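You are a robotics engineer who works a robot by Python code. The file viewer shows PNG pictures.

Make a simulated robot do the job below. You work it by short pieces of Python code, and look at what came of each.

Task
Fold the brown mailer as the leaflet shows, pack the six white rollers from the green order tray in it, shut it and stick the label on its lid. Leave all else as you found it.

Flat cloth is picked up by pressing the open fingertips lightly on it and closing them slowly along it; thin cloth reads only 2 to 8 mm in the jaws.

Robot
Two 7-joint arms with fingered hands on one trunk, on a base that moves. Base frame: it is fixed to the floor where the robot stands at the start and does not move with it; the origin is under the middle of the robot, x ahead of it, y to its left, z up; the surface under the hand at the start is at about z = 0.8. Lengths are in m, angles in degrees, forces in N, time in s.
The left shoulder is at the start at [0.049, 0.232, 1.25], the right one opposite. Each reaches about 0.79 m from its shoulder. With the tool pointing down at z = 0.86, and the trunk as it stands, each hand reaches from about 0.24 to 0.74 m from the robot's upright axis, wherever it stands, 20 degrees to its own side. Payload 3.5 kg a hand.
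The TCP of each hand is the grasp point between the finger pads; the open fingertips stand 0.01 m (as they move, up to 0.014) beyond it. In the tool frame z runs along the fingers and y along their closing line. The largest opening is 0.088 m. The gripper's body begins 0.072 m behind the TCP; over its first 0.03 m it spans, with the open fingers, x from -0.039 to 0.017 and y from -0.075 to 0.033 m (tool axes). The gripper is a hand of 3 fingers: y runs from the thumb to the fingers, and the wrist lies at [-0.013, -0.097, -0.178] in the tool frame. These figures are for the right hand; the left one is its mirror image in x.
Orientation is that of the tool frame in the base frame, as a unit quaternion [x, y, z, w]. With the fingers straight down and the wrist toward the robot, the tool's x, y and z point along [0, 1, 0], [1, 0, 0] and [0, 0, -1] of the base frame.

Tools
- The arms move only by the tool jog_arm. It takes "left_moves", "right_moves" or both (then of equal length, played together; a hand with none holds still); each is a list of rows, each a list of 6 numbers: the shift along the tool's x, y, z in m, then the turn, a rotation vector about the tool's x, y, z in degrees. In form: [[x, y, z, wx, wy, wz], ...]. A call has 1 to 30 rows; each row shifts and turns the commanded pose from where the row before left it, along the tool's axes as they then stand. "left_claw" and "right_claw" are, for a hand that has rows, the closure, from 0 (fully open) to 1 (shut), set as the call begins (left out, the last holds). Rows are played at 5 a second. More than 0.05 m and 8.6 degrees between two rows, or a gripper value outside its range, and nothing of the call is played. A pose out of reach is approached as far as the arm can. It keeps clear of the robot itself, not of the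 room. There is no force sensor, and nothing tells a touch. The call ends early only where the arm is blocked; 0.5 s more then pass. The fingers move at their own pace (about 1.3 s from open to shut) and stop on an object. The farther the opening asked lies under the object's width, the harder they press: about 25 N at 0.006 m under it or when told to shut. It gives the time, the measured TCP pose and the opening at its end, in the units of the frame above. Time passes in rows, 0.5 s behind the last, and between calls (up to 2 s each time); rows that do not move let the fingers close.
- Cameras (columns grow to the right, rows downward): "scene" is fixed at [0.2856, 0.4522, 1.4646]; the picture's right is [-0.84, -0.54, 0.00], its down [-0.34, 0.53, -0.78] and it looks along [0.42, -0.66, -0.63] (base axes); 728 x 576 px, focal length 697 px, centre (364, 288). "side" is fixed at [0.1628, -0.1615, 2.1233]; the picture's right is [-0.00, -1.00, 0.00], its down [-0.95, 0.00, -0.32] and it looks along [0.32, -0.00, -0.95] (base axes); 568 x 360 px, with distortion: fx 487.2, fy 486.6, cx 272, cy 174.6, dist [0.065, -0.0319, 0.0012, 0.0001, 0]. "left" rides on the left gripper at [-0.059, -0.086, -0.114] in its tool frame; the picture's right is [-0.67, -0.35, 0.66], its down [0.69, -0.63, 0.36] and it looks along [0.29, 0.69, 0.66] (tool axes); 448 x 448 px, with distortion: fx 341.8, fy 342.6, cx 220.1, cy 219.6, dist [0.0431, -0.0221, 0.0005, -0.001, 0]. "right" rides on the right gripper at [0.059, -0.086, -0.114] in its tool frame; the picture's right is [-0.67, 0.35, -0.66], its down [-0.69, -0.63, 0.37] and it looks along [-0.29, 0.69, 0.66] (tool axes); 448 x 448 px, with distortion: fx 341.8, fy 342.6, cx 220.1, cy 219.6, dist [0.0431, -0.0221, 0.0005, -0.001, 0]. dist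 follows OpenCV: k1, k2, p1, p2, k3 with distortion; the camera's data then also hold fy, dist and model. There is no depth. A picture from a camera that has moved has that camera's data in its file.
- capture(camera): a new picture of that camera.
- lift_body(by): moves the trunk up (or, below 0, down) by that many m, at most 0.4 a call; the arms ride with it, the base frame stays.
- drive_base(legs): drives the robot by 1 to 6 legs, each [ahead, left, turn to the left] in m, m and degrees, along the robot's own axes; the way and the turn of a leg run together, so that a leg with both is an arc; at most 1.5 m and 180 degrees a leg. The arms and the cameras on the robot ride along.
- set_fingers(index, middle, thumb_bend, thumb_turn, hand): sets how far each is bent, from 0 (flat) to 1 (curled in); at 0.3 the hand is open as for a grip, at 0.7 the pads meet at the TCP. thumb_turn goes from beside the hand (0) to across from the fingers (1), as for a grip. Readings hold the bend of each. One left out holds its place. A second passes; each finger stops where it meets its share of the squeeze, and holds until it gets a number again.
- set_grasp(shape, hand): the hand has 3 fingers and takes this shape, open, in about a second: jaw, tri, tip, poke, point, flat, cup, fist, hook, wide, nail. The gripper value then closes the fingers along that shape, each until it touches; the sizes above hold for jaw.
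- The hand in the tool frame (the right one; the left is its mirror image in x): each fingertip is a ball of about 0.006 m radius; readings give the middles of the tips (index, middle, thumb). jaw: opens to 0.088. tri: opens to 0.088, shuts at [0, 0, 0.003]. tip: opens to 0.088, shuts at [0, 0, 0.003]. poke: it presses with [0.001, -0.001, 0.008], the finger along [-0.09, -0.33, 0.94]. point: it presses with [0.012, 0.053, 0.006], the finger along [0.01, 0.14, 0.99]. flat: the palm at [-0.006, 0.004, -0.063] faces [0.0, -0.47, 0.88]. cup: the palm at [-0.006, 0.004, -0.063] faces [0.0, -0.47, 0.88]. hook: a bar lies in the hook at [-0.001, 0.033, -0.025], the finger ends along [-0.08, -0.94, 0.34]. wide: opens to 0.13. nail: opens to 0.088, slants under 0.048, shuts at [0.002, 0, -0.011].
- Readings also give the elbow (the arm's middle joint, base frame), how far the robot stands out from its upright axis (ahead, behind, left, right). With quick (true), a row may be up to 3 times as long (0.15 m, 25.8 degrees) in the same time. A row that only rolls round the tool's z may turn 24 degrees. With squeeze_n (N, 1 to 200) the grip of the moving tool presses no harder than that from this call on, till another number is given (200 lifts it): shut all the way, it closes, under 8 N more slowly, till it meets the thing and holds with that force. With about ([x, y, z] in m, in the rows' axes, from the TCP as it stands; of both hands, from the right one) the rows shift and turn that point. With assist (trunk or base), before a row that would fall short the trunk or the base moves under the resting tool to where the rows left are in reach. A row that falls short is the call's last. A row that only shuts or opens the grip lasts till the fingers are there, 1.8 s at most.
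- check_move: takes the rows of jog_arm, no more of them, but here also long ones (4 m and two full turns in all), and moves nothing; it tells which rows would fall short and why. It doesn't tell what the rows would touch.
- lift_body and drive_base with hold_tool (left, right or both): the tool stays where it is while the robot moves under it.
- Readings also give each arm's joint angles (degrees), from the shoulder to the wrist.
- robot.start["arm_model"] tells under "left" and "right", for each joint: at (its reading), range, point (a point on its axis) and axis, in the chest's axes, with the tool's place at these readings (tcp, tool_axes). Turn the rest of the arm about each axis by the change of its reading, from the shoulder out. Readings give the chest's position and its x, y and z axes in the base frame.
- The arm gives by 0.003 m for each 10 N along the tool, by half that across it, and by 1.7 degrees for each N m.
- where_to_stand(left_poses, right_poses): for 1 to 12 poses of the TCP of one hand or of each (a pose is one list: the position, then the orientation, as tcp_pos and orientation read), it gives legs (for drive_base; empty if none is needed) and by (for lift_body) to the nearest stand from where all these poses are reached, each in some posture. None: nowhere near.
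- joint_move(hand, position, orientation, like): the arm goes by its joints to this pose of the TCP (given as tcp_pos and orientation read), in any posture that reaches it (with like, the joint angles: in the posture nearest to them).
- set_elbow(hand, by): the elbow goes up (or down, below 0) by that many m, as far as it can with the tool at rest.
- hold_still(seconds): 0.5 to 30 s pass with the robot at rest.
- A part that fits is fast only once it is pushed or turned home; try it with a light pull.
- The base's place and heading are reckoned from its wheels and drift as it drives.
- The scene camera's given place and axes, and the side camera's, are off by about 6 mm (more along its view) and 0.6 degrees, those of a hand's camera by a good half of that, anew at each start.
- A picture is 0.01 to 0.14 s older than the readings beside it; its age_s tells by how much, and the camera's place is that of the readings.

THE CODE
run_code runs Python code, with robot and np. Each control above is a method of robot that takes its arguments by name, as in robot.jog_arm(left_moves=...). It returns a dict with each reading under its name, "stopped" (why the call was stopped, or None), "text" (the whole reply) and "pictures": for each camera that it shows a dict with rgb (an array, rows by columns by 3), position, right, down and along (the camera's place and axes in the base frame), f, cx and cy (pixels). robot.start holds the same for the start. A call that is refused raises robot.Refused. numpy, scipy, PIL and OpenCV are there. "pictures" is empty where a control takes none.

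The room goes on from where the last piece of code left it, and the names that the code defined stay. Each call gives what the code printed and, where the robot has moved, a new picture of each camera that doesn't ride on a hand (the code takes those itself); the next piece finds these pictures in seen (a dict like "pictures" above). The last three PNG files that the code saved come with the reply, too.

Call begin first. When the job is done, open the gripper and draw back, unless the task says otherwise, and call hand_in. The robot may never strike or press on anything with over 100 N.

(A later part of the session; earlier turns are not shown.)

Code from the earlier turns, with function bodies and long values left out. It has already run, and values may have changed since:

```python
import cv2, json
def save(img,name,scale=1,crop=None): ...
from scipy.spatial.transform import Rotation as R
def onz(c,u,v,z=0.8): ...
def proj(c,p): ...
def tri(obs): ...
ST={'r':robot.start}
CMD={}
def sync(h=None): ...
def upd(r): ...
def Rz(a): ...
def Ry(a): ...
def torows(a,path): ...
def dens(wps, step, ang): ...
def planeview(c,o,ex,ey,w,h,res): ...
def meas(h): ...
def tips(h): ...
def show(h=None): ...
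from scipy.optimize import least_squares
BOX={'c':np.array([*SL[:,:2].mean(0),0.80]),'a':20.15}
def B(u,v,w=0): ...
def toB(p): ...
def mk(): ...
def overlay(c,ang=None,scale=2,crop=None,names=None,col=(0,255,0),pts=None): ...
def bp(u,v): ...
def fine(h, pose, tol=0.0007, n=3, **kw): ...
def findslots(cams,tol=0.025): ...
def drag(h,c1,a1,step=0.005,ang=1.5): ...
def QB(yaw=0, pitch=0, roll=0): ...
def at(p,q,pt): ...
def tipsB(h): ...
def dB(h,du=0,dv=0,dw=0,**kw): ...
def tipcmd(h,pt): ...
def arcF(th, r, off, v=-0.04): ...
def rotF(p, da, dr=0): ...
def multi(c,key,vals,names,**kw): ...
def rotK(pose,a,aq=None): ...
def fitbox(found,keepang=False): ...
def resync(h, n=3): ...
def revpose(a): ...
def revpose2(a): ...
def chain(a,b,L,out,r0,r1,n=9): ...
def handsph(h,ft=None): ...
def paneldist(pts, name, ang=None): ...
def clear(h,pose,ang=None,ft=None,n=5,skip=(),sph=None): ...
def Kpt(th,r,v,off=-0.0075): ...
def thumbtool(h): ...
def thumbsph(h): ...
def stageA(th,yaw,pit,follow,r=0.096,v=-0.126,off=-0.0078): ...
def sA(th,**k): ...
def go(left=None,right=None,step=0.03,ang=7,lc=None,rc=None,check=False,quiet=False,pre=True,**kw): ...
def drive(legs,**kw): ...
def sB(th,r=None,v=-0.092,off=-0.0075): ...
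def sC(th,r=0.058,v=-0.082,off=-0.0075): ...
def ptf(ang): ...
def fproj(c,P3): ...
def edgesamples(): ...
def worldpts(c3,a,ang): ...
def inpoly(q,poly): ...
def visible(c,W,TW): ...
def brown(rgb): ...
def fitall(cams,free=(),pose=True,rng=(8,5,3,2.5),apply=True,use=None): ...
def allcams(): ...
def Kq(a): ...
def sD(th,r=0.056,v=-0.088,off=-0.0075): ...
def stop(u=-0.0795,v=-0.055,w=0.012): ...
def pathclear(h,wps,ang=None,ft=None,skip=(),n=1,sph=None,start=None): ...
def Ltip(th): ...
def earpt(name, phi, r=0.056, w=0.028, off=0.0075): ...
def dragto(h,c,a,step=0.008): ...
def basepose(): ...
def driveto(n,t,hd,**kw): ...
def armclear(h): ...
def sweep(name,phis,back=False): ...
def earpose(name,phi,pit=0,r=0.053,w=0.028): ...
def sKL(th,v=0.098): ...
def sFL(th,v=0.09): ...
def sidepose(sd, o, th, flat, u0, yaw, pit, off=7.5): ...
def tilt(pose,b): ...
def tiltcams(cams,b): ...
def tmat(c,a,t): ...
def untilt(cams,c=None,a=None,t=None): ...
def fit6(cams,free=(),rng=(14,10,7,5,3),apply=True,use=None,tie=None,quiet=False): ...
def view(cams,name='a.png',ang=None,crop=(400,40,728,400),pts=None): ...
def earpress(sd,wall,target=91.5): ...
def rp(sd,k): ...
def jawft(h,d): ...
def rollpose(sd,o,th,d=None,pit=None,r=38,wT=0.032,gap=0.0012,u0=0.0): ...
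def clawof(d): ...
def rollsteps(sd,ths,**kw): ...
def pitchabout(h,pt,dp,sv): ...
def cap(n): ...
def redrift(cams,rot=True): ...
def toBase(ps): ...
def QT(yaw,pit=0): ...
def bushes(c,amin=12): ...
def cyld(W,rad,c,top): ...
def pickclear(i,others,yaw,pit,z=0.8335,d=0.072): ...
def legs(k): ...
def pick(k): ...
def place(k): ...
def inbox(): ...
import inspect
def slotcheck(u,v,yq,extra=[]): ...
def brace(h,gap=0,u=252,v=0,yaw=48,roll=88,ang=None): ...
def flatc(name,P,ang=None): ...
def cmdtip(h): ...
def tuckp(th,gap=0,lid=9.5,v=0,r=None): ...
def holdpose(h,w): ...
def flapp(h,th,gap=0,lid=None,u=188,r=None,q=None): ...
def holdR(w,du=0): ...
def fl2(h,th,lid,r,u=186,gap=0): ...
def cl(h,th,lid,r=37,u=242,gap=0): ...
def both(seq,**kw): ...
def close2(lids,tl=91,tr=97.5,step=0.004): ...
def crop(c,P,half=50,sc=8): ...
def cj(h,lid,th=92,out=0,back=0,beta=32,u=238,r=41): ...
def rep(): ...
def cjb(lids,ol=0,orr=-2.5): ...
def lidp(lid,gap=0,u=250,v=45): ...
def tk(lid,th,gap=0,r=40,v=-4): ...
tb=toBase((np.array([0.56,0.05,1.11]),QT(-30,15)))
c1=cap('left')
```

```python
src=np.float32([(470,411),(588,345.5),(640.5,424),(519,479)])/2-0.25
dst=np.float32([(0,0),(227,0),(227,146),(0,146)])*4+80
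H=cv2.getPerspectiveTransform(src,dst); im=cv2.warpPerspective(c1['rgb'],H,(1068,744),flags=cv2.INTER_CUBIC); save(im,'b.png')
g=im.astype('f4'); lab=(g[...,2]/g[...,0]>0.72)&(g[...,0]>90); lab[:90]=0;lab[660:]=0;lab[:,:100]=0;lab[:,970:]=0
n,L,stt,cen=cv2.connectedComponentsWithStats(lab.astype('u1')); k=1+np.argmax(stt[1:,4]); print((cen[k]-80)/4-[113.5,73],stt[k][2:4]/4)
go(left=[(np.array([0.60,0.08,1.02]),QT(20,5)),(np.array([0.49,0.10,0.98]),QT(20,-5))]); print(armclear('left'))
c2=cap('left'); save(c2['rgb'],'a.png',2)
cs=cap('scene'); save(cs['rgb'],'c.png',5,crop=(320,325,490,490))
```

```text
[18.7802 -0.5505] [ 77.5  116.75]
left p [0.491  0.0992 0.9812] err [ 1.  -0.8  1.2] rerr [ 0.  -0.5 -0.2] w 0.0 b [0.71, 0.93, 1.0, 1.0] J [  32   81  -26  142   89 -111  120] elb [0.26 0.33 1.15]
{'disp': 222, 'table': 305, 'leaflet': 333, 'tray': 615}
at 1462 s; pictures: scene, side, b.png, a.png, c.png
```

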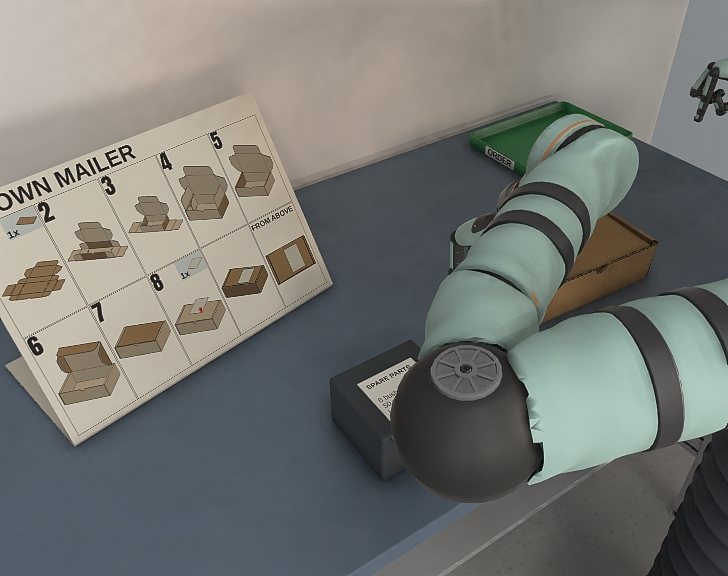

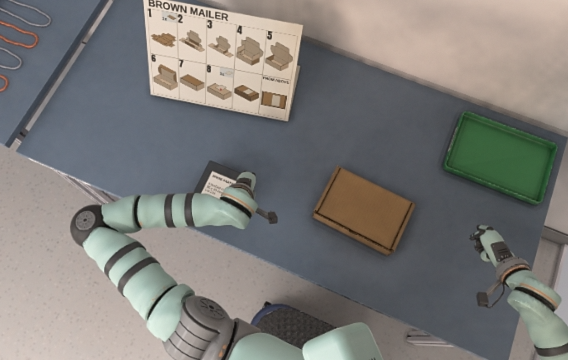

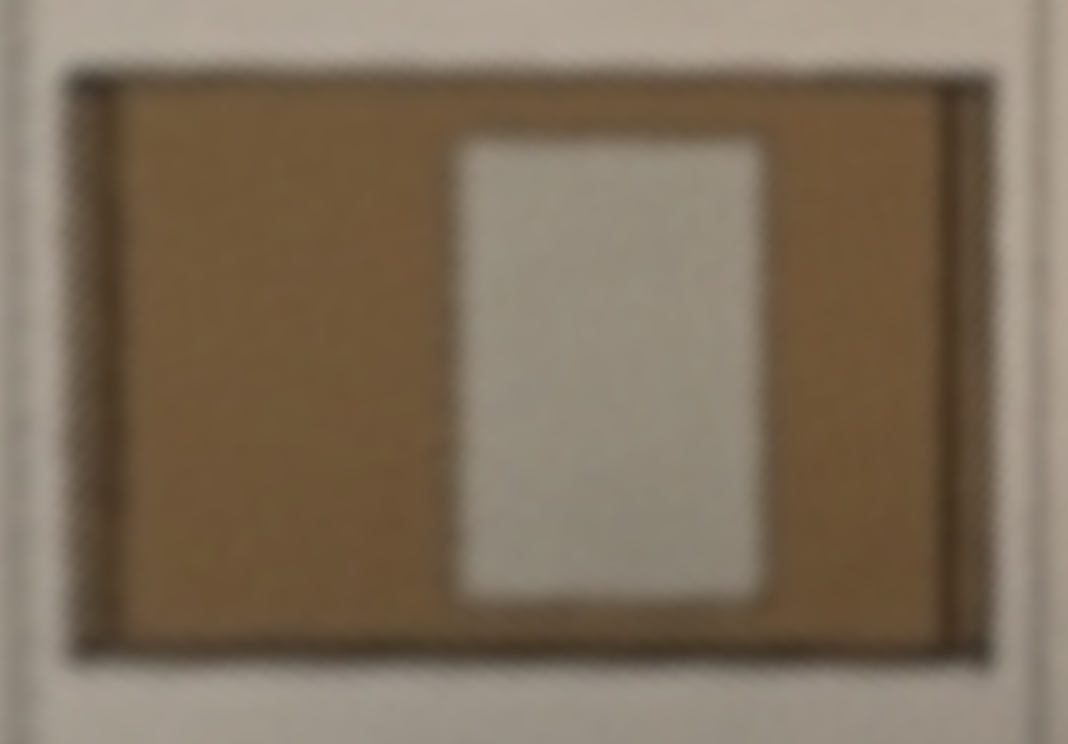

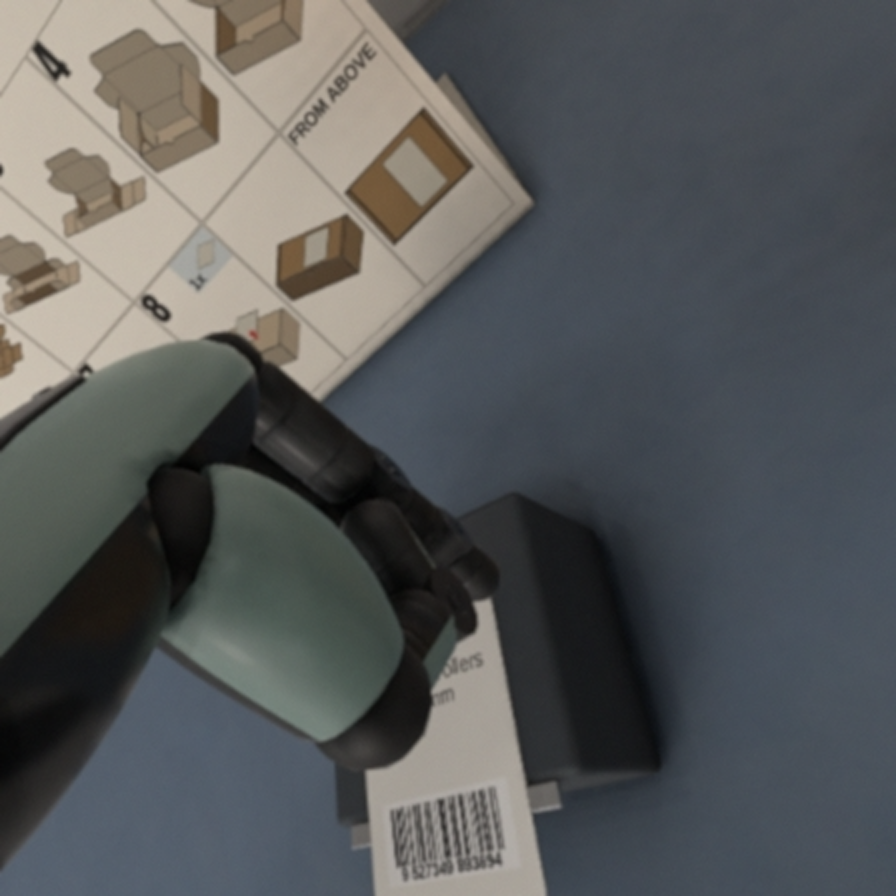

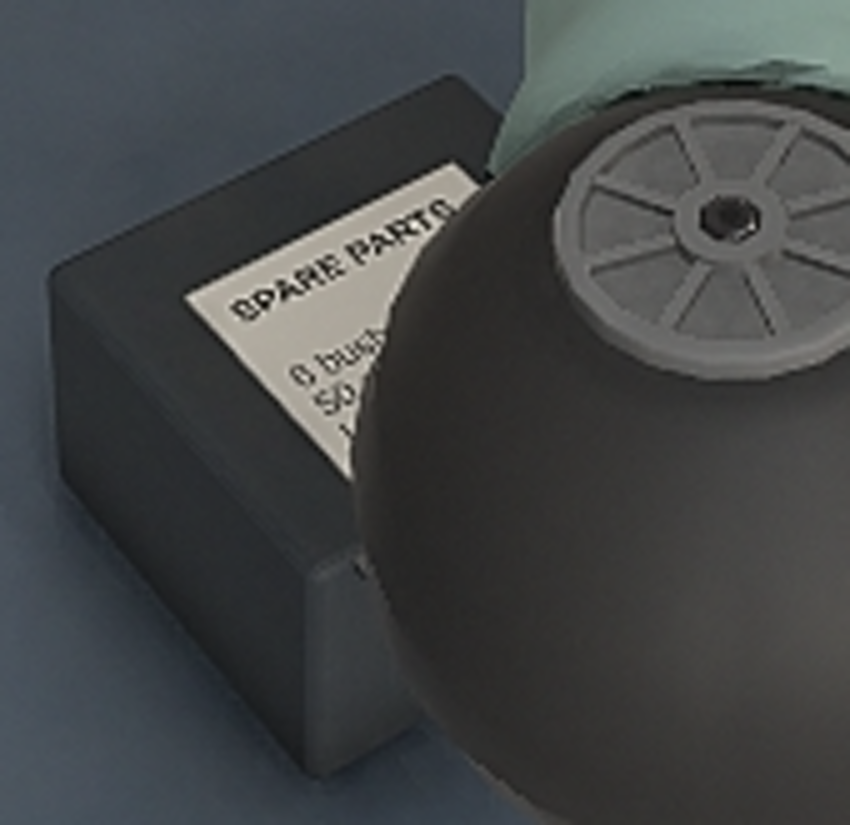

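```python
def QP(yaw,tilt=0,base=0):
    # palm up: z forward (yawed), y down; then tilted nose-down about the label's cross axis
    return Rz(base)*Ry(tilt)*Rz(yaw)*R.from_matrix(np.array([[0,0,1],[-1,0,0],[0,-1,0.]]))
q=QP(-25); print(np.round(q.as_matrix(),2))
poses=[(np.array([0.38,0.21,0.888]),QP(-25)),(np.array([0.44,0.19,0.888]),QP(-25)),(np.array([0.44,0.19,0.96]),QP(-25,20)),(np.array([0.565,-0.195,0.91]),QP(-25,22,-4.5)),(np.array([0.51,-0.17,0.91]),QP(-25,22,-4.5))]
print(robot.where_to_stand(left_poses=[toBase(p) for p in poses])['text'])
go(left=(np.array([0.52,0.12,1.08]),QT(0,10)),quiet=True)
upd(robot.set_grasp(shape='jaw',hand='left'))
tb=toBase((np.array([0.50,0.14,1.10]),QP(-25,15)))
r=upd(robot.joint_move(hand='left',position=tb[:3],orientation=tb[3:],like=[30,70,-10,125,90,-70,-100])); sync('left'); show('left'); print(armclear('left'))
go(left=[(np.array([0.40,0.2,0.98]),QP(-25,10))]+poses,check=True)
```

```text
[[-0.42  0.    0.91]
 [-0.91  0.   -0.42]
 [ 0.   -1.   -0.  ]]
legs: []
by: 0.0
left p [0.5005 0.1401 1.1   ] err [0. 0. 0.] rerr [0. 0. 0.] w 0.087 b [0.31, 0.3, 0.33, 0.97] J [ -16   79   40  137  117  -83 -140] elb [0.14 0.35 1.14]
{'disp': 287, 'table': 357, 'leaflet': 397, 'tray': 753}
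17 rows: left hand would fall short: row 5, 6, 11 (row 5: joint 6, 7 at its end (1 is at the shoulder); short by 0.017 m and 2.0 degrees; another posture of the arm reaches the last pose; with assist the robot looks for a place from which the rows are in reach)
at 1468 s; pictures: scene, side
```

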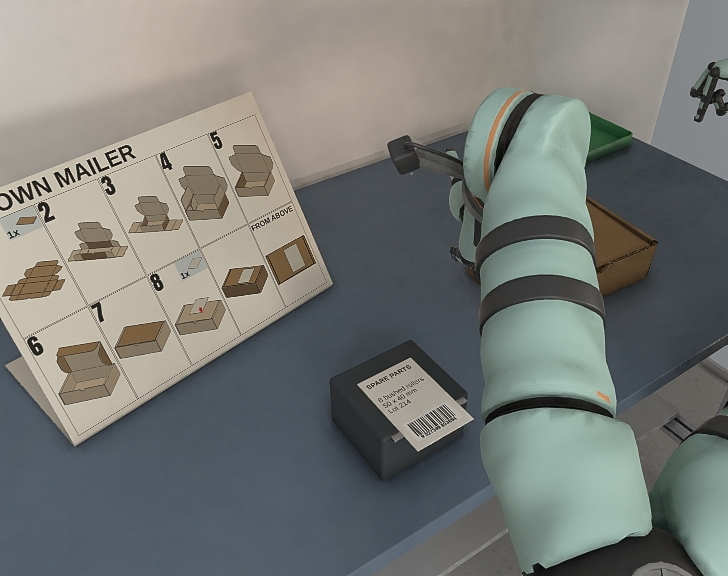

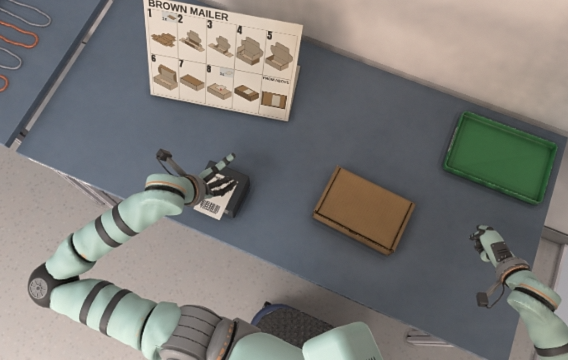

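```python
def trial(yaw,dn,dt,dz=0):
    o=np.array([dn,dt,dz]); d=Rz(yaw).apply([1,0,0]); g=np.array([0.44,0.19,0.888]); pl=np.array([0.565,-0.195,0.91])
    W=[(g-0.05*d+[0,0,0.09],QP(yaw,8)),(g-0.05*d,QP(yaw)),(g,QP(yaw)),(g+[0,0,0.07],QP(yaw,20)),(pl+[0,0,0.05],QP(yaw,22,-4.5)),(pl,QP(yaw,22,-4.5)),(pl-0.06*d,QP(yaw,22,-4.5))]
    W=[(p+o,q) for p,q in W]; paths=dens({'left':W},0.04,8)['left']; n=max(1,int(np.ceil(len(paths)/30))); P=paths[n-1::n]
    return robot.check_move(left_moves=torows(CMD['left'],P))['text'].split('\n')[0][:130]
for yaw in (-25,-10,5,20):
    for dn,dt in ((0,0),(0.08,0),(0.08,-0.1),(0.14,-0.1)): print(yaw,dn,dt,trial(yaw,dn,dt))
```

```text
-25 0 0 left hand would fall short: row 8, 10, 15, 17, 22, 23, 24, 25, 26, 28 (row 8: joint 6, 7 at its end (1 is at the shoulder); short 
-25 0.08 0 left hand would fall short: row 7, 8, 9 (row 7: joint 6, 7 at its end (1 is at the shoulder); short by 0.026 m and 2.0 degrees; an
-25 0.08 -0.1 every row is in reach
-25 0.14 -0.1 every row is in reach
-10 0 0 left hand would fall short: row 3, 4, 5, 20, 21, 22, 23, 24, 25, 26, 28 (row 3: joint 1, 4 at its end (1 is at the shoulder); shor
-10 0.08 0 every row is in reach
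-10 0.08 -0.1 left hand would fall short: row 2, 3, 4 (row 2: joint 4 at its end (1 is at the shoulder); short by 0.018 m and 2.0 degrees; anoth
-10 0.14 -0.1 left hand would fall short: row 7, 8, 9, 16, 17, 18, 19, 20, 21, 22, 23, 24, 25 (row 7: joint 1, 2 at its end (1 is at the shoulde
5 0 0 left hand would fall short: row 2, 3, 4, 5, 6, 7, 8, 20, 21, 22, 23, 24, 26 (row 2: joint 4 at its end (1 is at the shoulder); sho
5 0.08 0 left hand would fall short: row 2, 3, 4, 18, 19, 20, 21, 22, 23, 24, 25, 27 (row 2: joint 1, 4 at its end (1 is at the shoulder); 
5 0.08 -0.1 left hand would fall short: row 2, 3, 4, 5, 6, 7, 18, 19, 20, 21, 22, 23, 24 (row 2: joint 1, 4 at its end (1 is at the shoulder);
5 0.14 -0.1 left hand would fall short: row 3, 4, 16, 17, 18, 19, 20, 21, 22, 23, 24, 25 (row 3: joint 1, 4 at its end (1 is at the shoulder);
20 0 0 left hand would fall short: row 2, 3, 4, 5, 6, 7, 8, 9, 21, 22, 23, 24, 25, 26, 27 (row 2: joint 4 at its end (1 is at the shoulde
20 0.08 0 left hand would fall short: row 2, 3, 4, 5, 6, 7, 8, 9, 20, 21, 22, 23, 24, 25, 26, 27 (row 2: joint 4 at its end (1 is at the sho
20 0.08 -0.1 left hand would fall short: row 2, 3, 4, 5, 6, 7, 8, 9, 20, 21, 22, 23, 24, 25, 27 (row 2: joint 4 at its end (1 is at the shoulde
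20 0.14 -0.1 left hand would fall short: row 2, 3, 4, 5, 6, 7, 8, 9, 19, 20, 21, 22, 23, 24, 25, 26, 27 (row 2: joint 4 at its end (1 is at the
at 1468 s; pictures: scene, side
```

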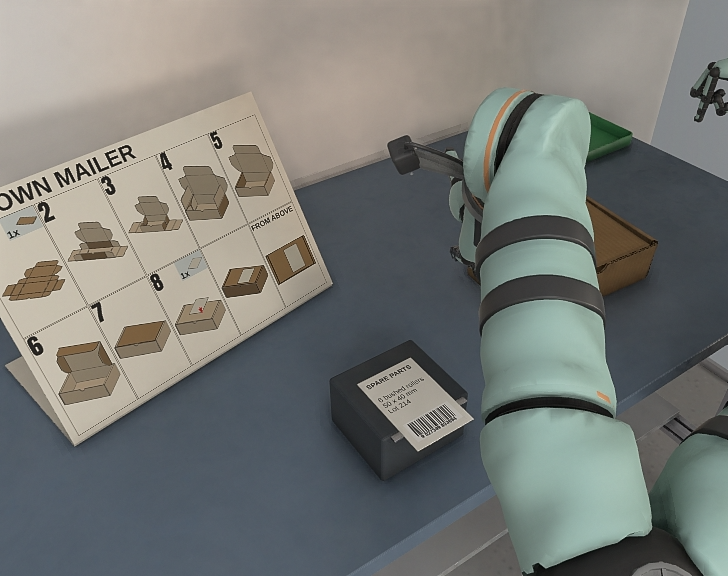

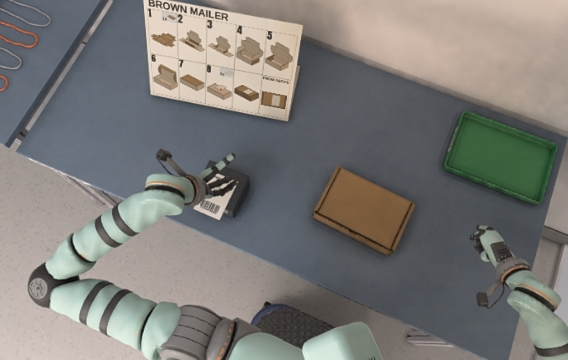

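```python
driveto(0.0,-0.09,0.0); show()
go(left=[(np.array([0.37,0.215,0.97]),QP(-25,8))],right=[(np.array([0.52,-0.29,0.98]),QT(30,20))],lc=clawof(0.05)); resync('left'); resync('right')
cams=allcams(); 
fitall(cams[2:],rng=(10,7,5,3)); cA,aA=BOX['c'].copy(),BOX['a']; fitall(cams[1:2],rng=(10,7,5,3)); print((BOX['c']-cA)*1000,BOX['a']-aA)
save(np.hstack([cams[0]['rgb'],overlay(cams[1],scale=1)]),'a.png',2)
```

```text
base [ 0.0056 -0.0888] 0.3999999999999986 [0.515, 0.259, 0.609, 0.584]
left p [0.3886 0.2438 1.0999] err [0. 0. 0.] rerr [0. 0. 0.] w 0.087 b [0.31, 0.3, 0.33, 0.97] J [ -16   79   40  137  117  -83 -140] elb [0.02 0.45 1.14]
right p [ 0.4895 -0.3168  1.0004] err [0. 0. 0.] rerr [0. 0. 0.] w 0.0002 b [0.71, 0.93, 1.0, 1.0] J [ 27  70 -18 124  77 -54  30] elb [ 0.16 -0.6   1.08]
left p [0.3708 0.2142 0.9686] err [ 0.8 -0.8 -1.4] rerr [ 0.2 -0.2 -0.1] w 0.0373 b [0.53, 0.53, 0.53, 1.0] J [ -22   58   15  144   77  -68 -152] elb [-0.03  0.41  1.04]
right p [ 0.5206 -0.2917  0.9806] err [ 0.6 -1.7  0.6] rerr [ 0.4  0.1 -0. ] w 0.0002 b [0.71, 0.93, 1.0, 1.0] J [ 32  60 -24 120  65 -60  40] elb [ 0.19 -0.57  1.05]
fit [ 608.3 -177.7   -4.7] {} n [603, 602] med 0.42
fit [ 610.  -181.    -5.2] {} n [442] med 0.63
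[ 1.7318 -3.2252  0.    ] -0.46775764308751633
at 1474 s; pictures: scene, side, a.png
```

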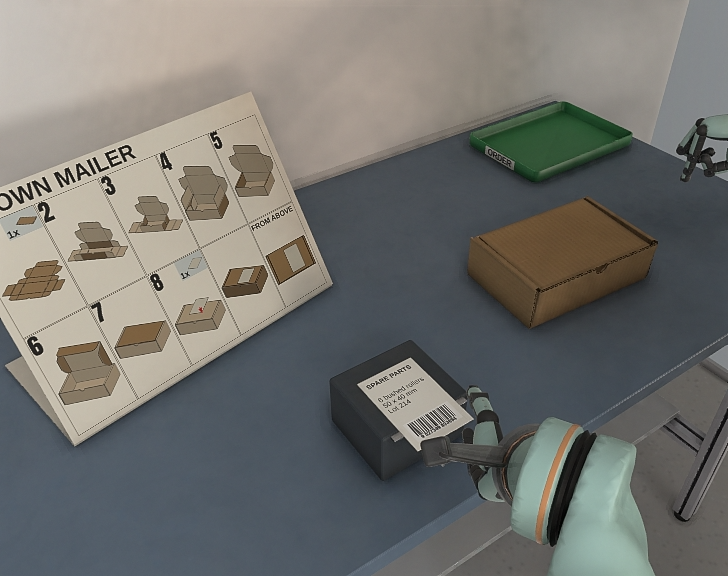

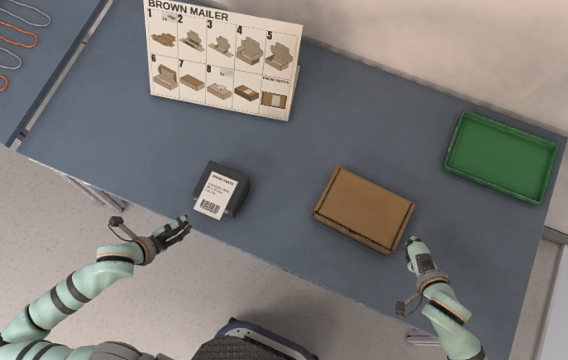

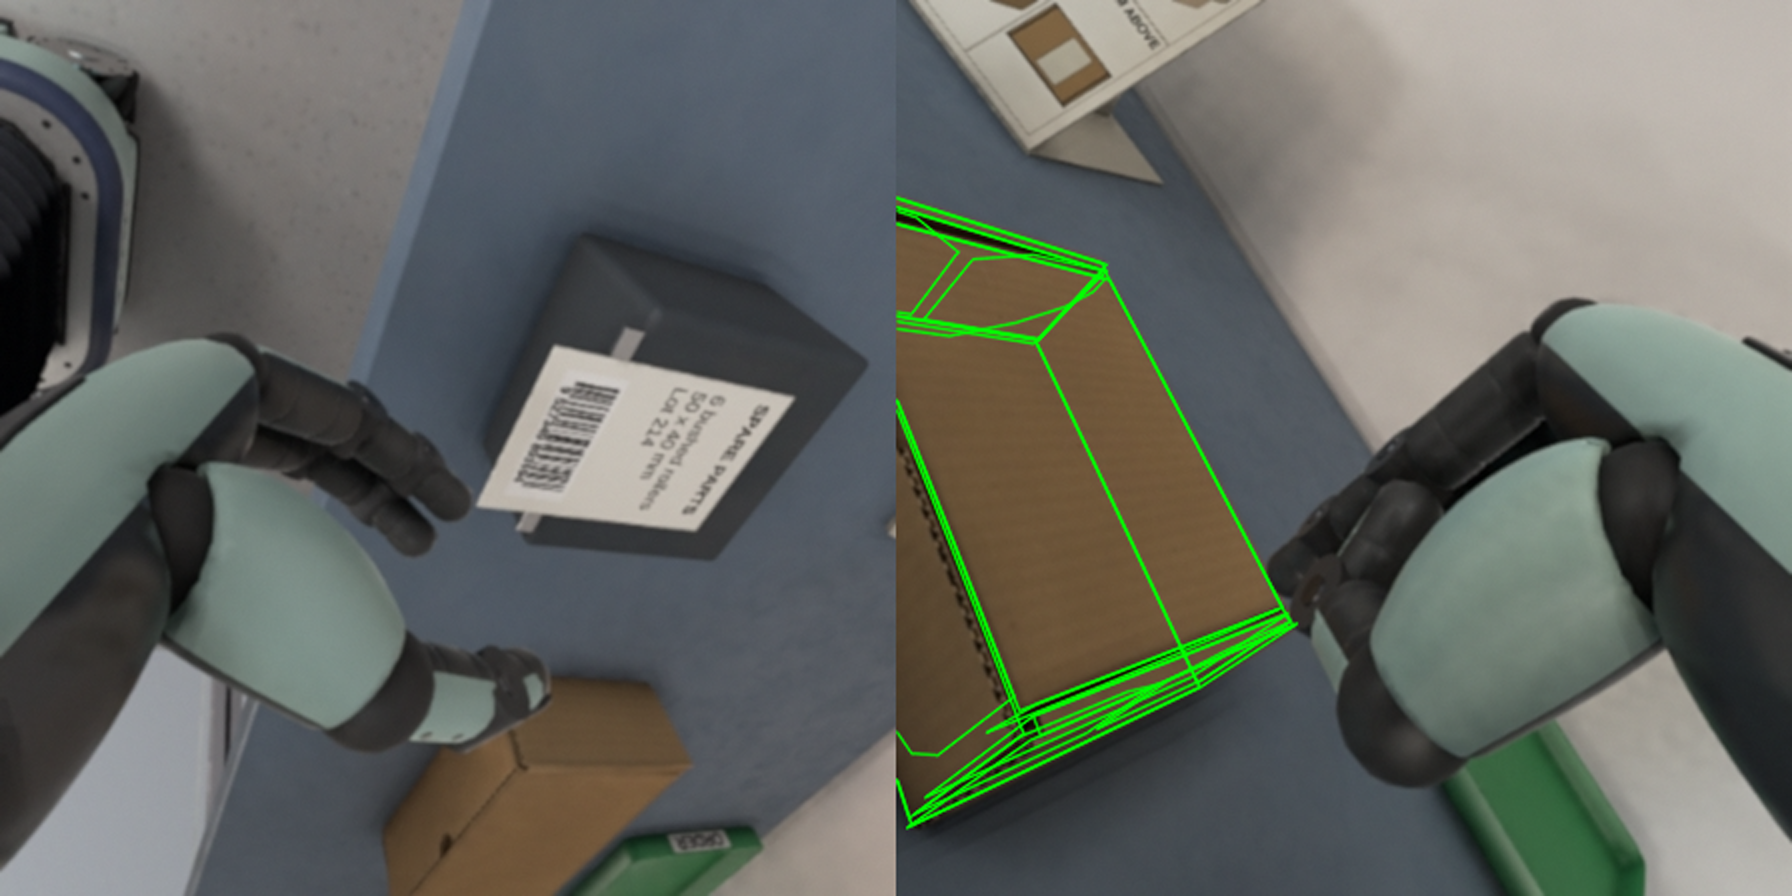

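```python
redrift([cams[1],cams[1],cams[2],cams[3]]); cams=allcams()
def quad(c,P,rg=3.0):
    g=cv2.GaussianBlur(c['rgb'].astype('f4').mean(2),(0,0),0.7); P=np.array(P,float)
    for it in range(2):
        Ls=[]
        for i in range(4):
            a,b=P[i],P[(i+1)%4]; d=(b-a)/np.linalg.norm(b-a); n=np.array([-d[1],d[0]]); n*=np.sign(n@((a+b)/2-P.mean(0)))
            S=a+np.linspace(0.08,0.92,30)[:,None]*(b-a); o=np.linspace(-rg,rg,49)
            f=lambda oo:cv2.remap(g,(S[:,0,None]+n[0]*oo).astype('f4'),(S[:,1,None]+n[1]*oo).astype('f4'),cv2.INTER_LINEAR)
            G=f(o[None,:]-0.7)-f(o[None,:]+0.7); j=G.argmax(1); ok=(G.max(1)>max(12,0.5*np.percentile(G.max(1),80)))&(j>0)&(j<48)
            Q=(S+n*o[j][:,None])[ok]
            if len(Q)<5: Q=S
            vx,vy,x0,y0=cv2.fitLine(Q.astype('f4'),cv2.DIST_HUBER,0,0.01,0.01).ravel(); Ls.append(np.cross([x0,y0,1],[x0+vx,y0+vy,1]))
        P=np.array([(lambda x:x[:2]/x[2])(np.cross(Ls[i-1],Ls[i])) for i in range(4)])
    return P
QL=quad(cams[0],np.array([(555,346),(477,506),(697,531),(796,397)])/2-0.25)
QS=quad(cams[2],[(418,451),(474,419),(411,358),(357,384)])
QD=quad(cams[3],[(194,208),(221,220),(238,182),(213,171)])
print(QL,QS,QD)
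for i in range(4):
    print(tri([(cams[0],*QL[i]),(cams[2],*QS[i]),(cams[3],*QD[i])]), tri([(cams[2],*QS[i]),(cams[3],*QD[i])]))
```

```text
fit [ 608.2 -178.4   -4.8] {} n [600, 601] med 0.42
fit [ 610.  -181.    -5.2] {} n [442, 442] med 0.62
drift [ 1.8 -2.6  0. ] -0.38
[[276.5422 172.0759]
 [237.0412 252.7278]
 [347.3277 265.2472]
 [397.5048 198.1176]] [[417.1523 450.9658]
 [473.9883 418.7856]
 [410.0714 356.822 ]
 [356.3822 383.9392]] [[192.6818 208.4407]
 [219.0575 219.7991]
 [237.6227 181.4197]
 [211.7016 170.6148]]
(array([0.4271, 0.2354, 0.8765]), [0.0024, 0.0013, 0.0012]) (array([0.4281, 0.2363, 0.8756]), [0.0001, 0.0001])
(array([0.4259, 0.1587, 0.8767]), [0.0015, 0.0011, 0.001]) (array([0.4268, 0.1591, 0.8751]), [0.0004, 0.0004])
(array([0.5418, 0.1568, 0.8763]), [0.0014, 0.0008, 0.0008]) (array([0.5425, 0.1573, 0.8755]), [0.0002, 0.0002])
(array([0.543 , 0.2338, 0.8758]), [0.0017, 0.0006, 0.0012]) (array([0.5433, 0.2346, 0.876 ]), [0.0003, 0.0003])
at 1474 s; pictures: none, as the robot has not moved
```

```python
for u,v in [(626,327),(645,332),(611,354),(516,514),(522,532),(538,517)]: print(np.round(onz(cams[0],u/2,v/2,0.874),4))
LC=np.array([tri([(cams[0],*QL[i]),(cams[2],*QS[i]),(cams[3],*QD[i])])[0] for i in range(4)])
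cA,QA=cams[0],QL
qg=QP(-25); dg=qg.apply([0,0,1]); G=np.array([0.4368,0.1965,0.876])
pre=at(G-0.035*dg,qg,[0,0,0.003])
go(left=[(pre[0]+[-0.01,0.005,0.04],QP(-25,3)),pre],step=0.015,lc=clawof(0.044)); resync('left'); go(left=pre,quiet=True); show('left'); print(armclear('left'))
c=cap('left'); QB_=quad(c,proj(c,LC),rg=6); print(QB_-proj(c,LC))
for i in range(4): print(tri([(cA,*QA[i]),(c,*QB_[i])]), np.round(onz(c,*QB_[i],0.876),4))
im=cv2.resize(c['rgb'],None,fx=2,fy=2); 
for p in QB_: cv2.circle(im,tuple(np.int32(p*2+0.5)),4,(255,0,0),1)
save(im,'a.png'); print(ST['r']['left_fingertips'])
```

```text
[0.4513 0.2445 0.874 ]
[0.4598 0.2443 0.874 ]
[0.4513 0.2333 0.874 ]
[0.4477 0.1526 0.874 ]
[0.4551 0.1427 0.874 ]
[0.4587 0.1521 0.874 ]
left p [0.4021 0.2108 0.878 ] err [-0.2 -1.8  2. ] rerr [-0.3  0.3  0. ] w 0.0316 b [0.56, 0.56, 0.55, 1.0] J [ -18   53   -4  129   54  -42 -166] elb [-0.03  0.38  1.  ]
left p [0.4034 0.2138 0.8761] err [1.1 1.3 0.1] rerr [0.  0.  0.1] w 0.0316 b [0.56, 0.56, 0.55, 1.0] J [ -18   57   -7  128   50  -37 -162] elb [-0.02  0.4   1.02]
{'disp': 152, 'table': 184, 'leaflet': 493, 'tray': 806}
[[-5.3399  1.6334]
 [-2.7167  0.8872]
 [-2.2759  1.1823]
 [-2.7964  1.4926]]
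(array([0.4266, 0.2327, 0.8747]), [0.0001, 0.0001]) [0.4251 0.2339 0.876 ]
(array([0.4258, 0.1562, 0.8756]), [0.0002, 0.0002]) [0.4251 0.157  0.876 ]
(array([0.5415, 0.1551, 0.8759]), [0.0002, 0.0002]) [0.5409 0.1552 0.876 ]
(array([0.5421, 0.2324, 0.8755]), [0.0, 0.0]) [0.5409 0.2328 0.876 ]
[[-0.0057, 0.0207, 0.0023], [0.0096, 0.0221, 0.0031], [-0.0002, -0.0219, 0.0025]]
at 1477 s; pictures: scene, side, a.png
```

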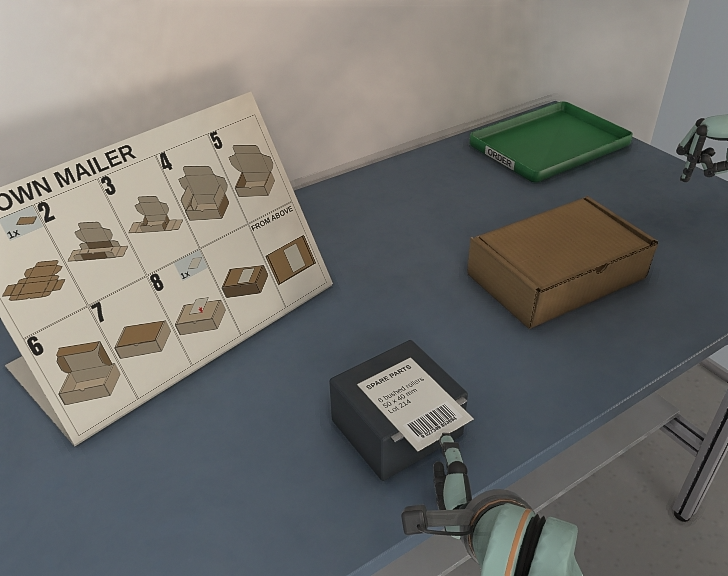

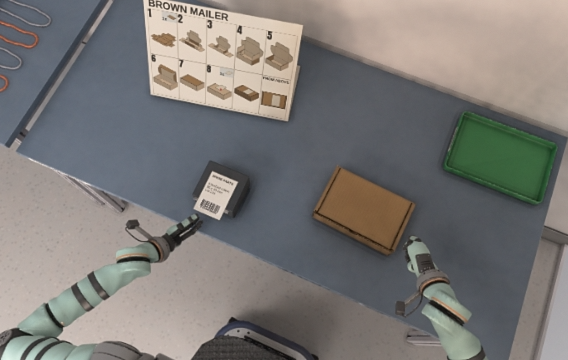

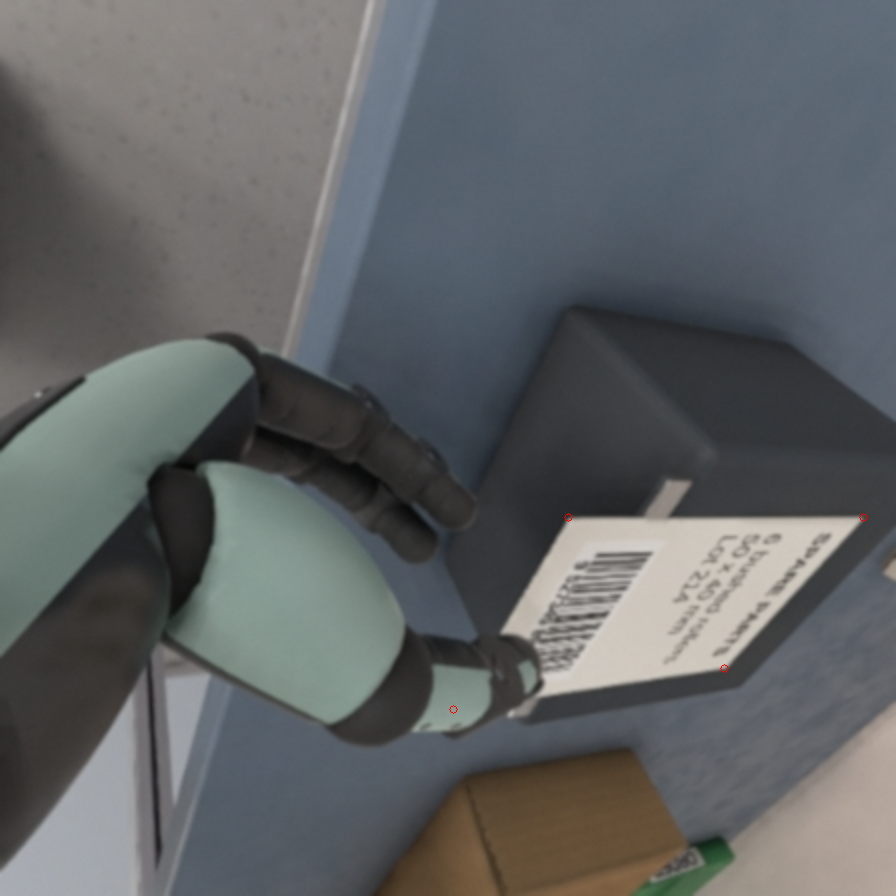

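```python
G=np.array([0.4372,0.1945,0.8748]); gp=at(G,qg,[0,0,0.003])
go(left=[at(G-0.03*dg,qg,[0,0,0.003]),gp],step=0.006,quiet=True)
go(left=[gp]*3,lc=clawof(0.022),squeeze_n=7); print(np.round(tips('left'),4)); cB=cap('left')
go(left=[gp]*7,lc=1,squeeze_n=7); print(np.round(tips('left'),4),ST['r']['left_fingertips'])
c=cap('left'); save(np.hstack([cB['rgb'],c['rgb']]),'a.png',2); cs=cap('scene'); save(cs['rgb'],'c.png',4,crop=(320,325,510,500))
```

```text
left p [0.4359 0.1964 0.8749] err [1.4 0.7 0.1] rerr [ 0.1 -0.  -0. ] w 0.0091 b [0.66, 0.66, 0.66, 1.0] J [  -7   61  -16  125   42  -38 -150] elb [0.02 0.41 1.02]
[[0.4404 0.1999 0.8644]
 [0.4345 0.1868 0.8643]
 [0.4388 0.1958 0.8867]]
left p [0.4355 0.1956 0.8749] err [ 1.  -0.2  0.1] rerr [ 0.1 -0.1  0. ] w 0.0 b [0.71, 0.71, 0.7, 1.0] J [  -7   61  -16  125   43  -38 -150] elb [0.02 0.41 1.02]
[[0.4401 0.199  0.8714]
 [0.4333 0.1849 0.8703]
 [0.4376 0.194  0.8799]] [[-0.005, 0.0035, 0.0028], [0.0106, 0.0046, 0.0025], [0.0006, -0.005, 0.0026]]
at 1483 s; pictures: scene, side, a.png, c.png
```

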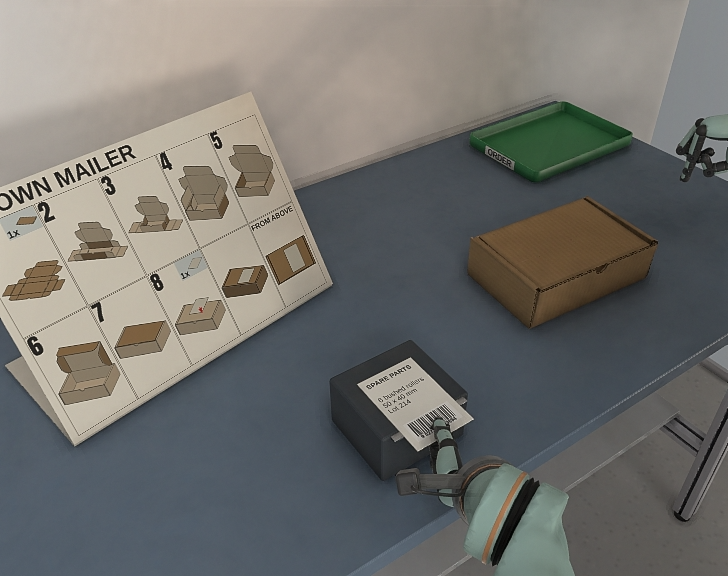

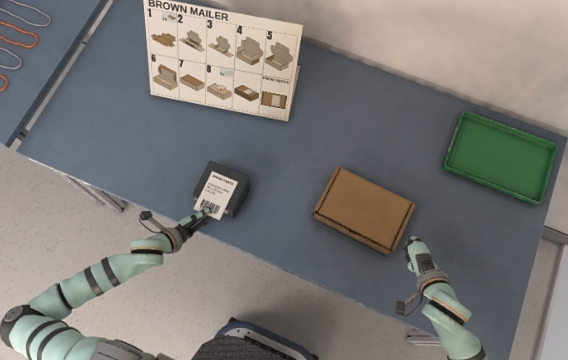

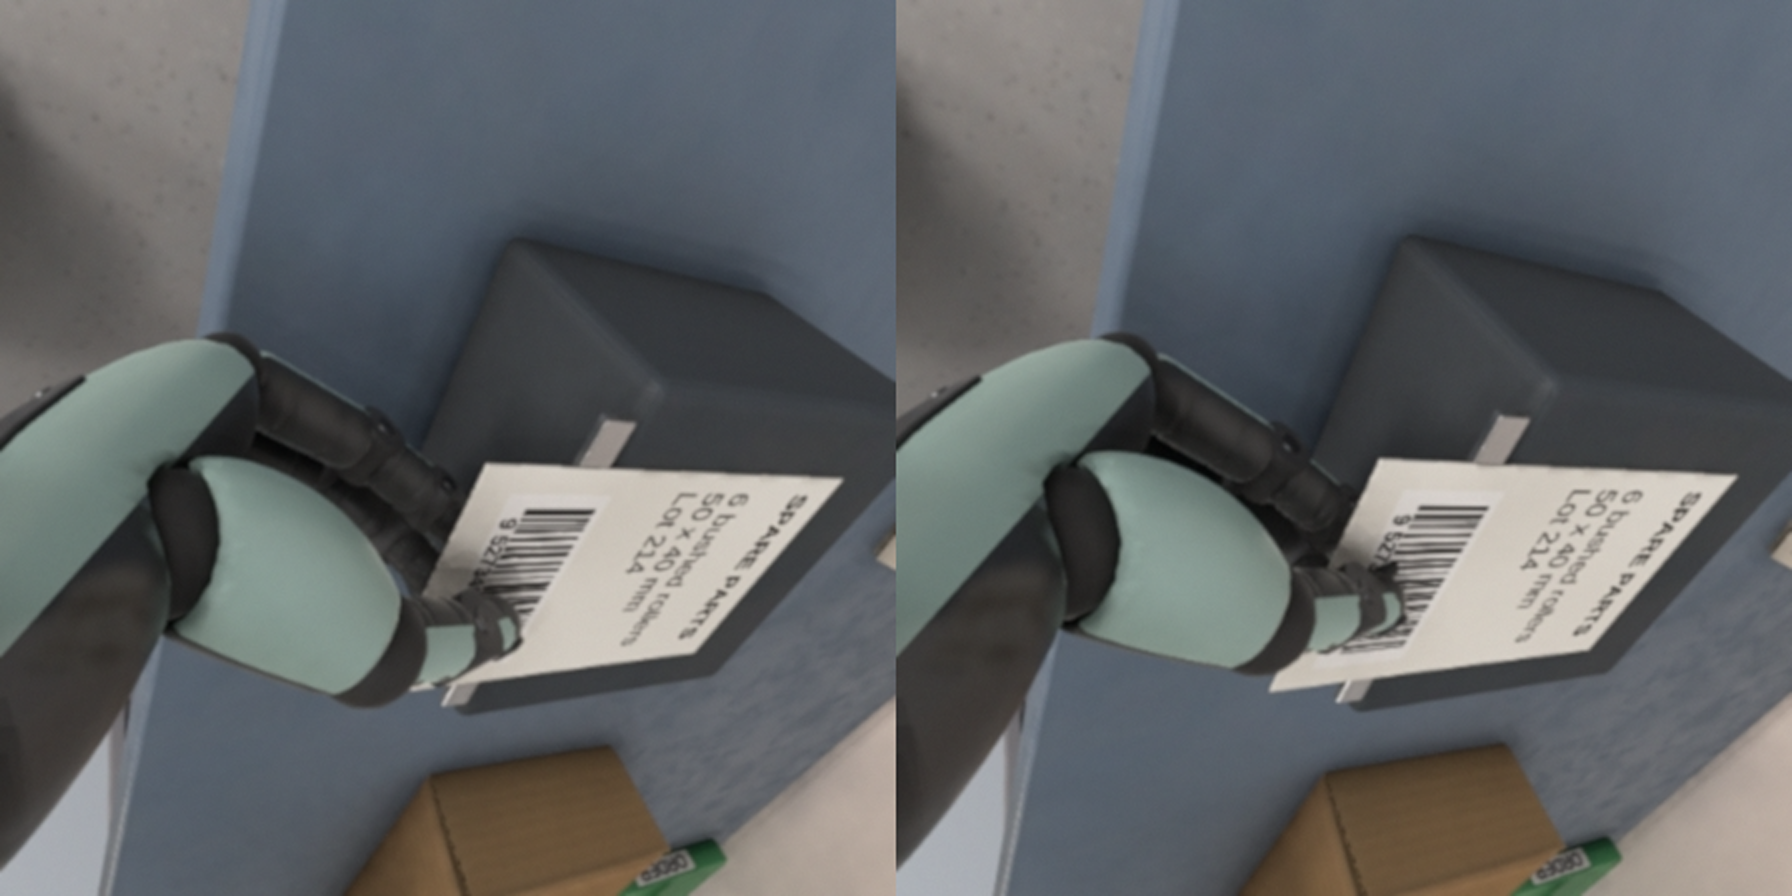

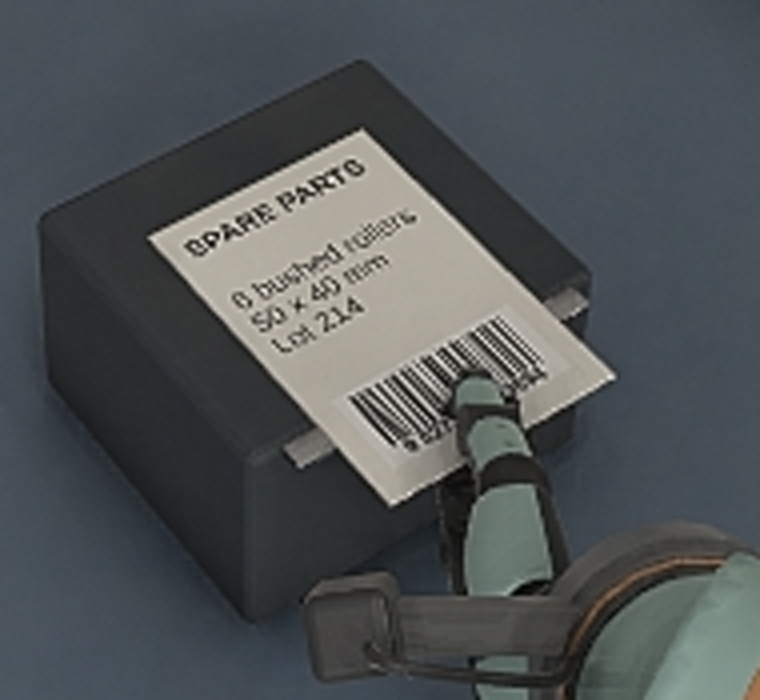

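```python
PIV=np.array([0.5415,0.194,0.875])
def peel(a,dz=0,dn=0): return (PIV+Ry(a).apply(gp[0]-PIV)+[dn,0,dz],Ry(a)*gp[1])
go(left=[peel(a) for a in (2,4,6,8)],step=0.002); print(ST['r']['left_fingertips'])
c=cap('left'); cs=cap('scene'); save(c['rgb'],'a.png',2); save(cs['rgb'],'c.png',4,crop=(320,325,510,500))
```

```text
left p [0.4361 0.197  0.8879] err [ 0.6  1.2 -1.8] rerr [ 0.1 -0.4 -0.1] w 0.0 b [0.71, 0.71, 0.7, 1.0] J [  -2   68  -18  128   54  -46 -143] elb [0.05 0.43 1.05]
[[-0.005, 0.0035, 0.0028], [0.0081, 0.0038, 0.0016], [0.0006, -0.005, 0.0026]]
at 1485 s; pictures: scene, side, a.png, c.png
```

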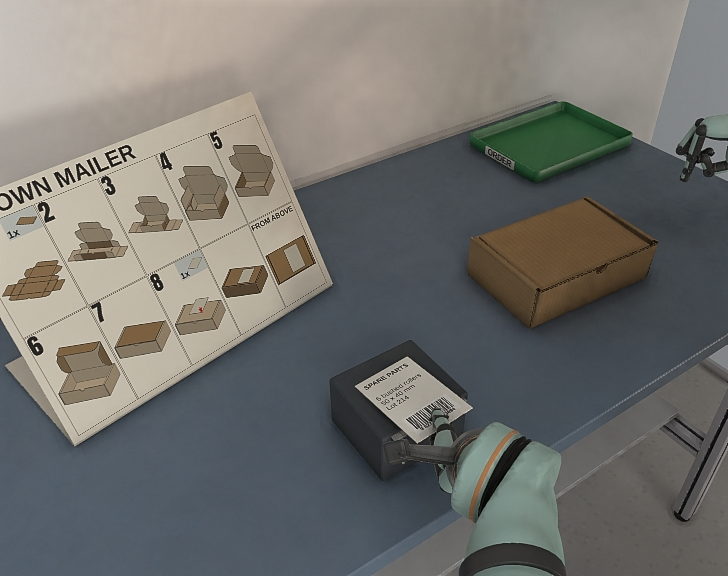

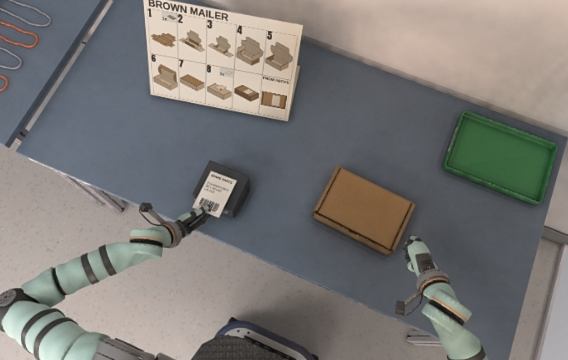

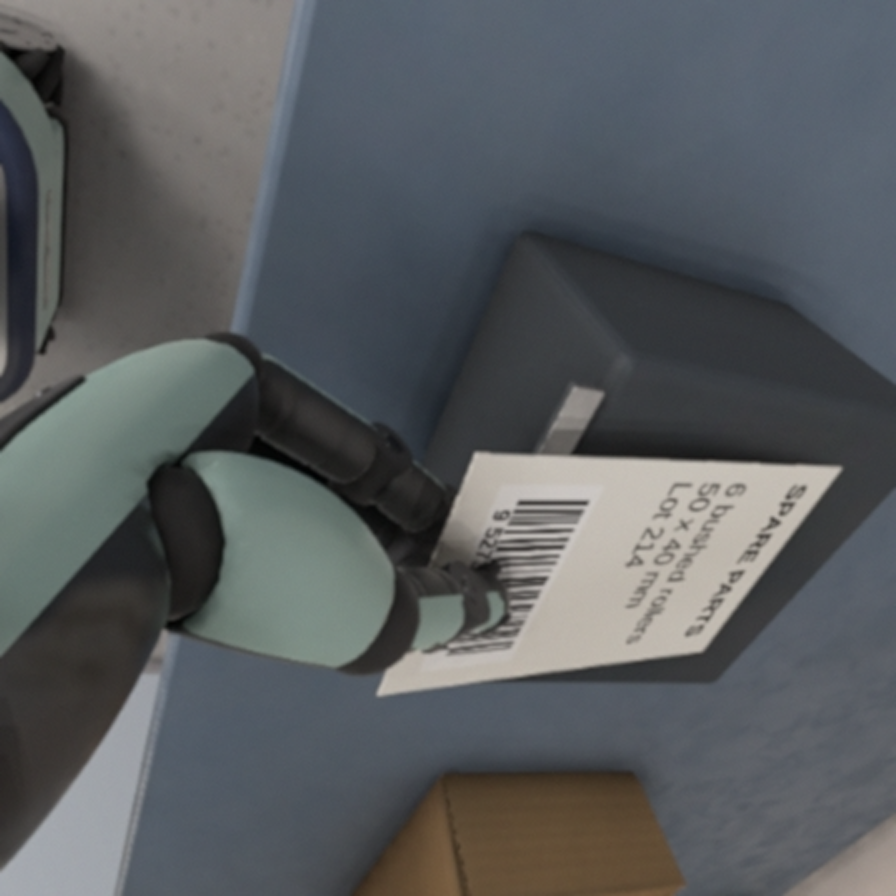

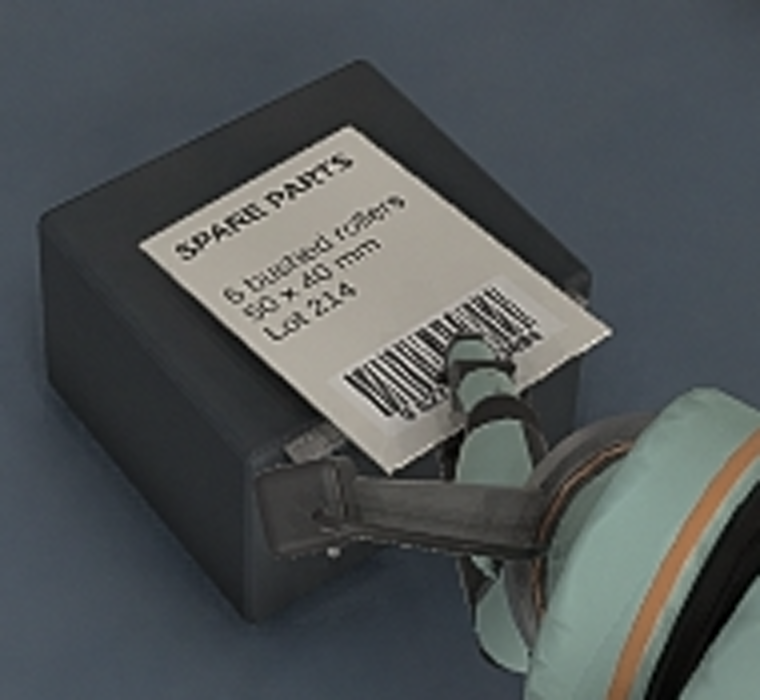

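```python
go(left=[peel(10,0.01),peel(14,0.05)],step=0.006); print(ST['r']['left_fingertips'])
LW,LL=0.0770,0.1158
LM=np.array([(-LL/2,LW/2,0),(-LL/2,-LW/2,0),(LL/2,-LW/2,0),(LL/2,LW/2,0)])
p0,q0=gp; LAB={'p':q0.inv().apply(np.array([0.4838,0.1941,0.8755])-p0),'q':q0.inv()*Rz(-0.5)}
def labW(ps=None):
    p,q=ps or meas('left'); return p+q.apply(LAB['p']),q*LAB['q']
def labfit(cs,c0,Q0,rg=6):
    obs=[(c,quad(c,proj(c,c0+Q0.apply(LM)),rg=rg if c['f']<400 else rg*0.7)) for c in cs]
    def f(x): 
        P=c0+x[:3]/1000+(R.from_rotvec(np.radians(x[3:]))*Q0).apply(LM); return np.concatenate([(proj(c,P)-Q).ravel() for c,Q in obs])
    s=least_squares(f,np.zeros(6),loss='soft_l1'); c1=c0+s.x[:3]/1000; Q1=R.from_rotvec(np.radians(s.x[3:]))*Q0
    print('label',np.round(c1,4),'yaw,tilt,roll',np.round(Q1.as_euler('ZYX',degrees=True),1),'rms',np.round(np.sqrt(np.mean(s.fun**2)),2)); return c1,Q1,obs
cams=allcams(); c0,Q0=labW(); print(np.round(c0,4),np.round(Q0.as_euler('ZYX',degrees=True),1))
c1,Q1,obs=labfit(cams[:1],c0,Q0,rg=10); c1,Q1,obs=labfit(cams[:1],c1,Q1,rg=4); labfit(cams[2:],c1,Q1); 
p,q=meas('left'); LAB={'p':q.inv().apply(c1-p),'q':q.inv()*Q1}; print(LAB['p'])
def labview(cams,c1,Q1,name='a.png'):
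    o=[]
    for c,sc in ((cams[0],1.7),(cams[1],1.7)):
        im=cv2.resize(c['rgb'],None,fx=sc,fy=sc,interpolation=cv2.INTER_CUBIC)
        for P,col in ((c1+Q1.apply(LM),(255,0,0)),(TGT+Rz(BOX['a']).apply(LM),(0,255,0))):
            if (((P-c['position'])@c['along'])>0.05).all(): cv2.polylines(im,[np.int32(((proj(c,P)+0.5)*sc-0.5)*16)],True,col,1,cv2.LINE_AA,4)
        o.append(im)
    save(np.hstack(o),name)
TGT=B(0.0,-0.019,0.0685); labview(cams,c1,Q1)
```

```text
left p [0.4378 0.196  0.9487] err [ 0.2  0.3 -2. ] rerr [ 0.1 -0.4 -0. ] w 0.0 b [0.71, 0.71, 0.7, 1.0] J [   5   82  -15  133   72  -52 -136] elb [0.08 0.44 1.12]
[[-0.005, 0.0035, 0.0028], [0.009, 0.0026, 0.0024], [0.0006, -0.005, 0.0026]]
[0.4859 0.1944 0.9378] [-0.5 13.6  0. ]
label [0.4876 0.1923 0.9331] yaw,tilt,roll [-0.1 14.2 -5.3] rms 1.76
label [0.488  0.1919 0.9326] yaw,tilt,roll [ 0.1 14.  -5.4] rms 2.04
label [0.4853 0.1959 0.9391] yaw,tilt,roll [-1.2 15.3 -6. ] rms 1.58
[-0.0185  0.0039  0.0494]
at 1488 s; pictures: scene, side, a.png
```

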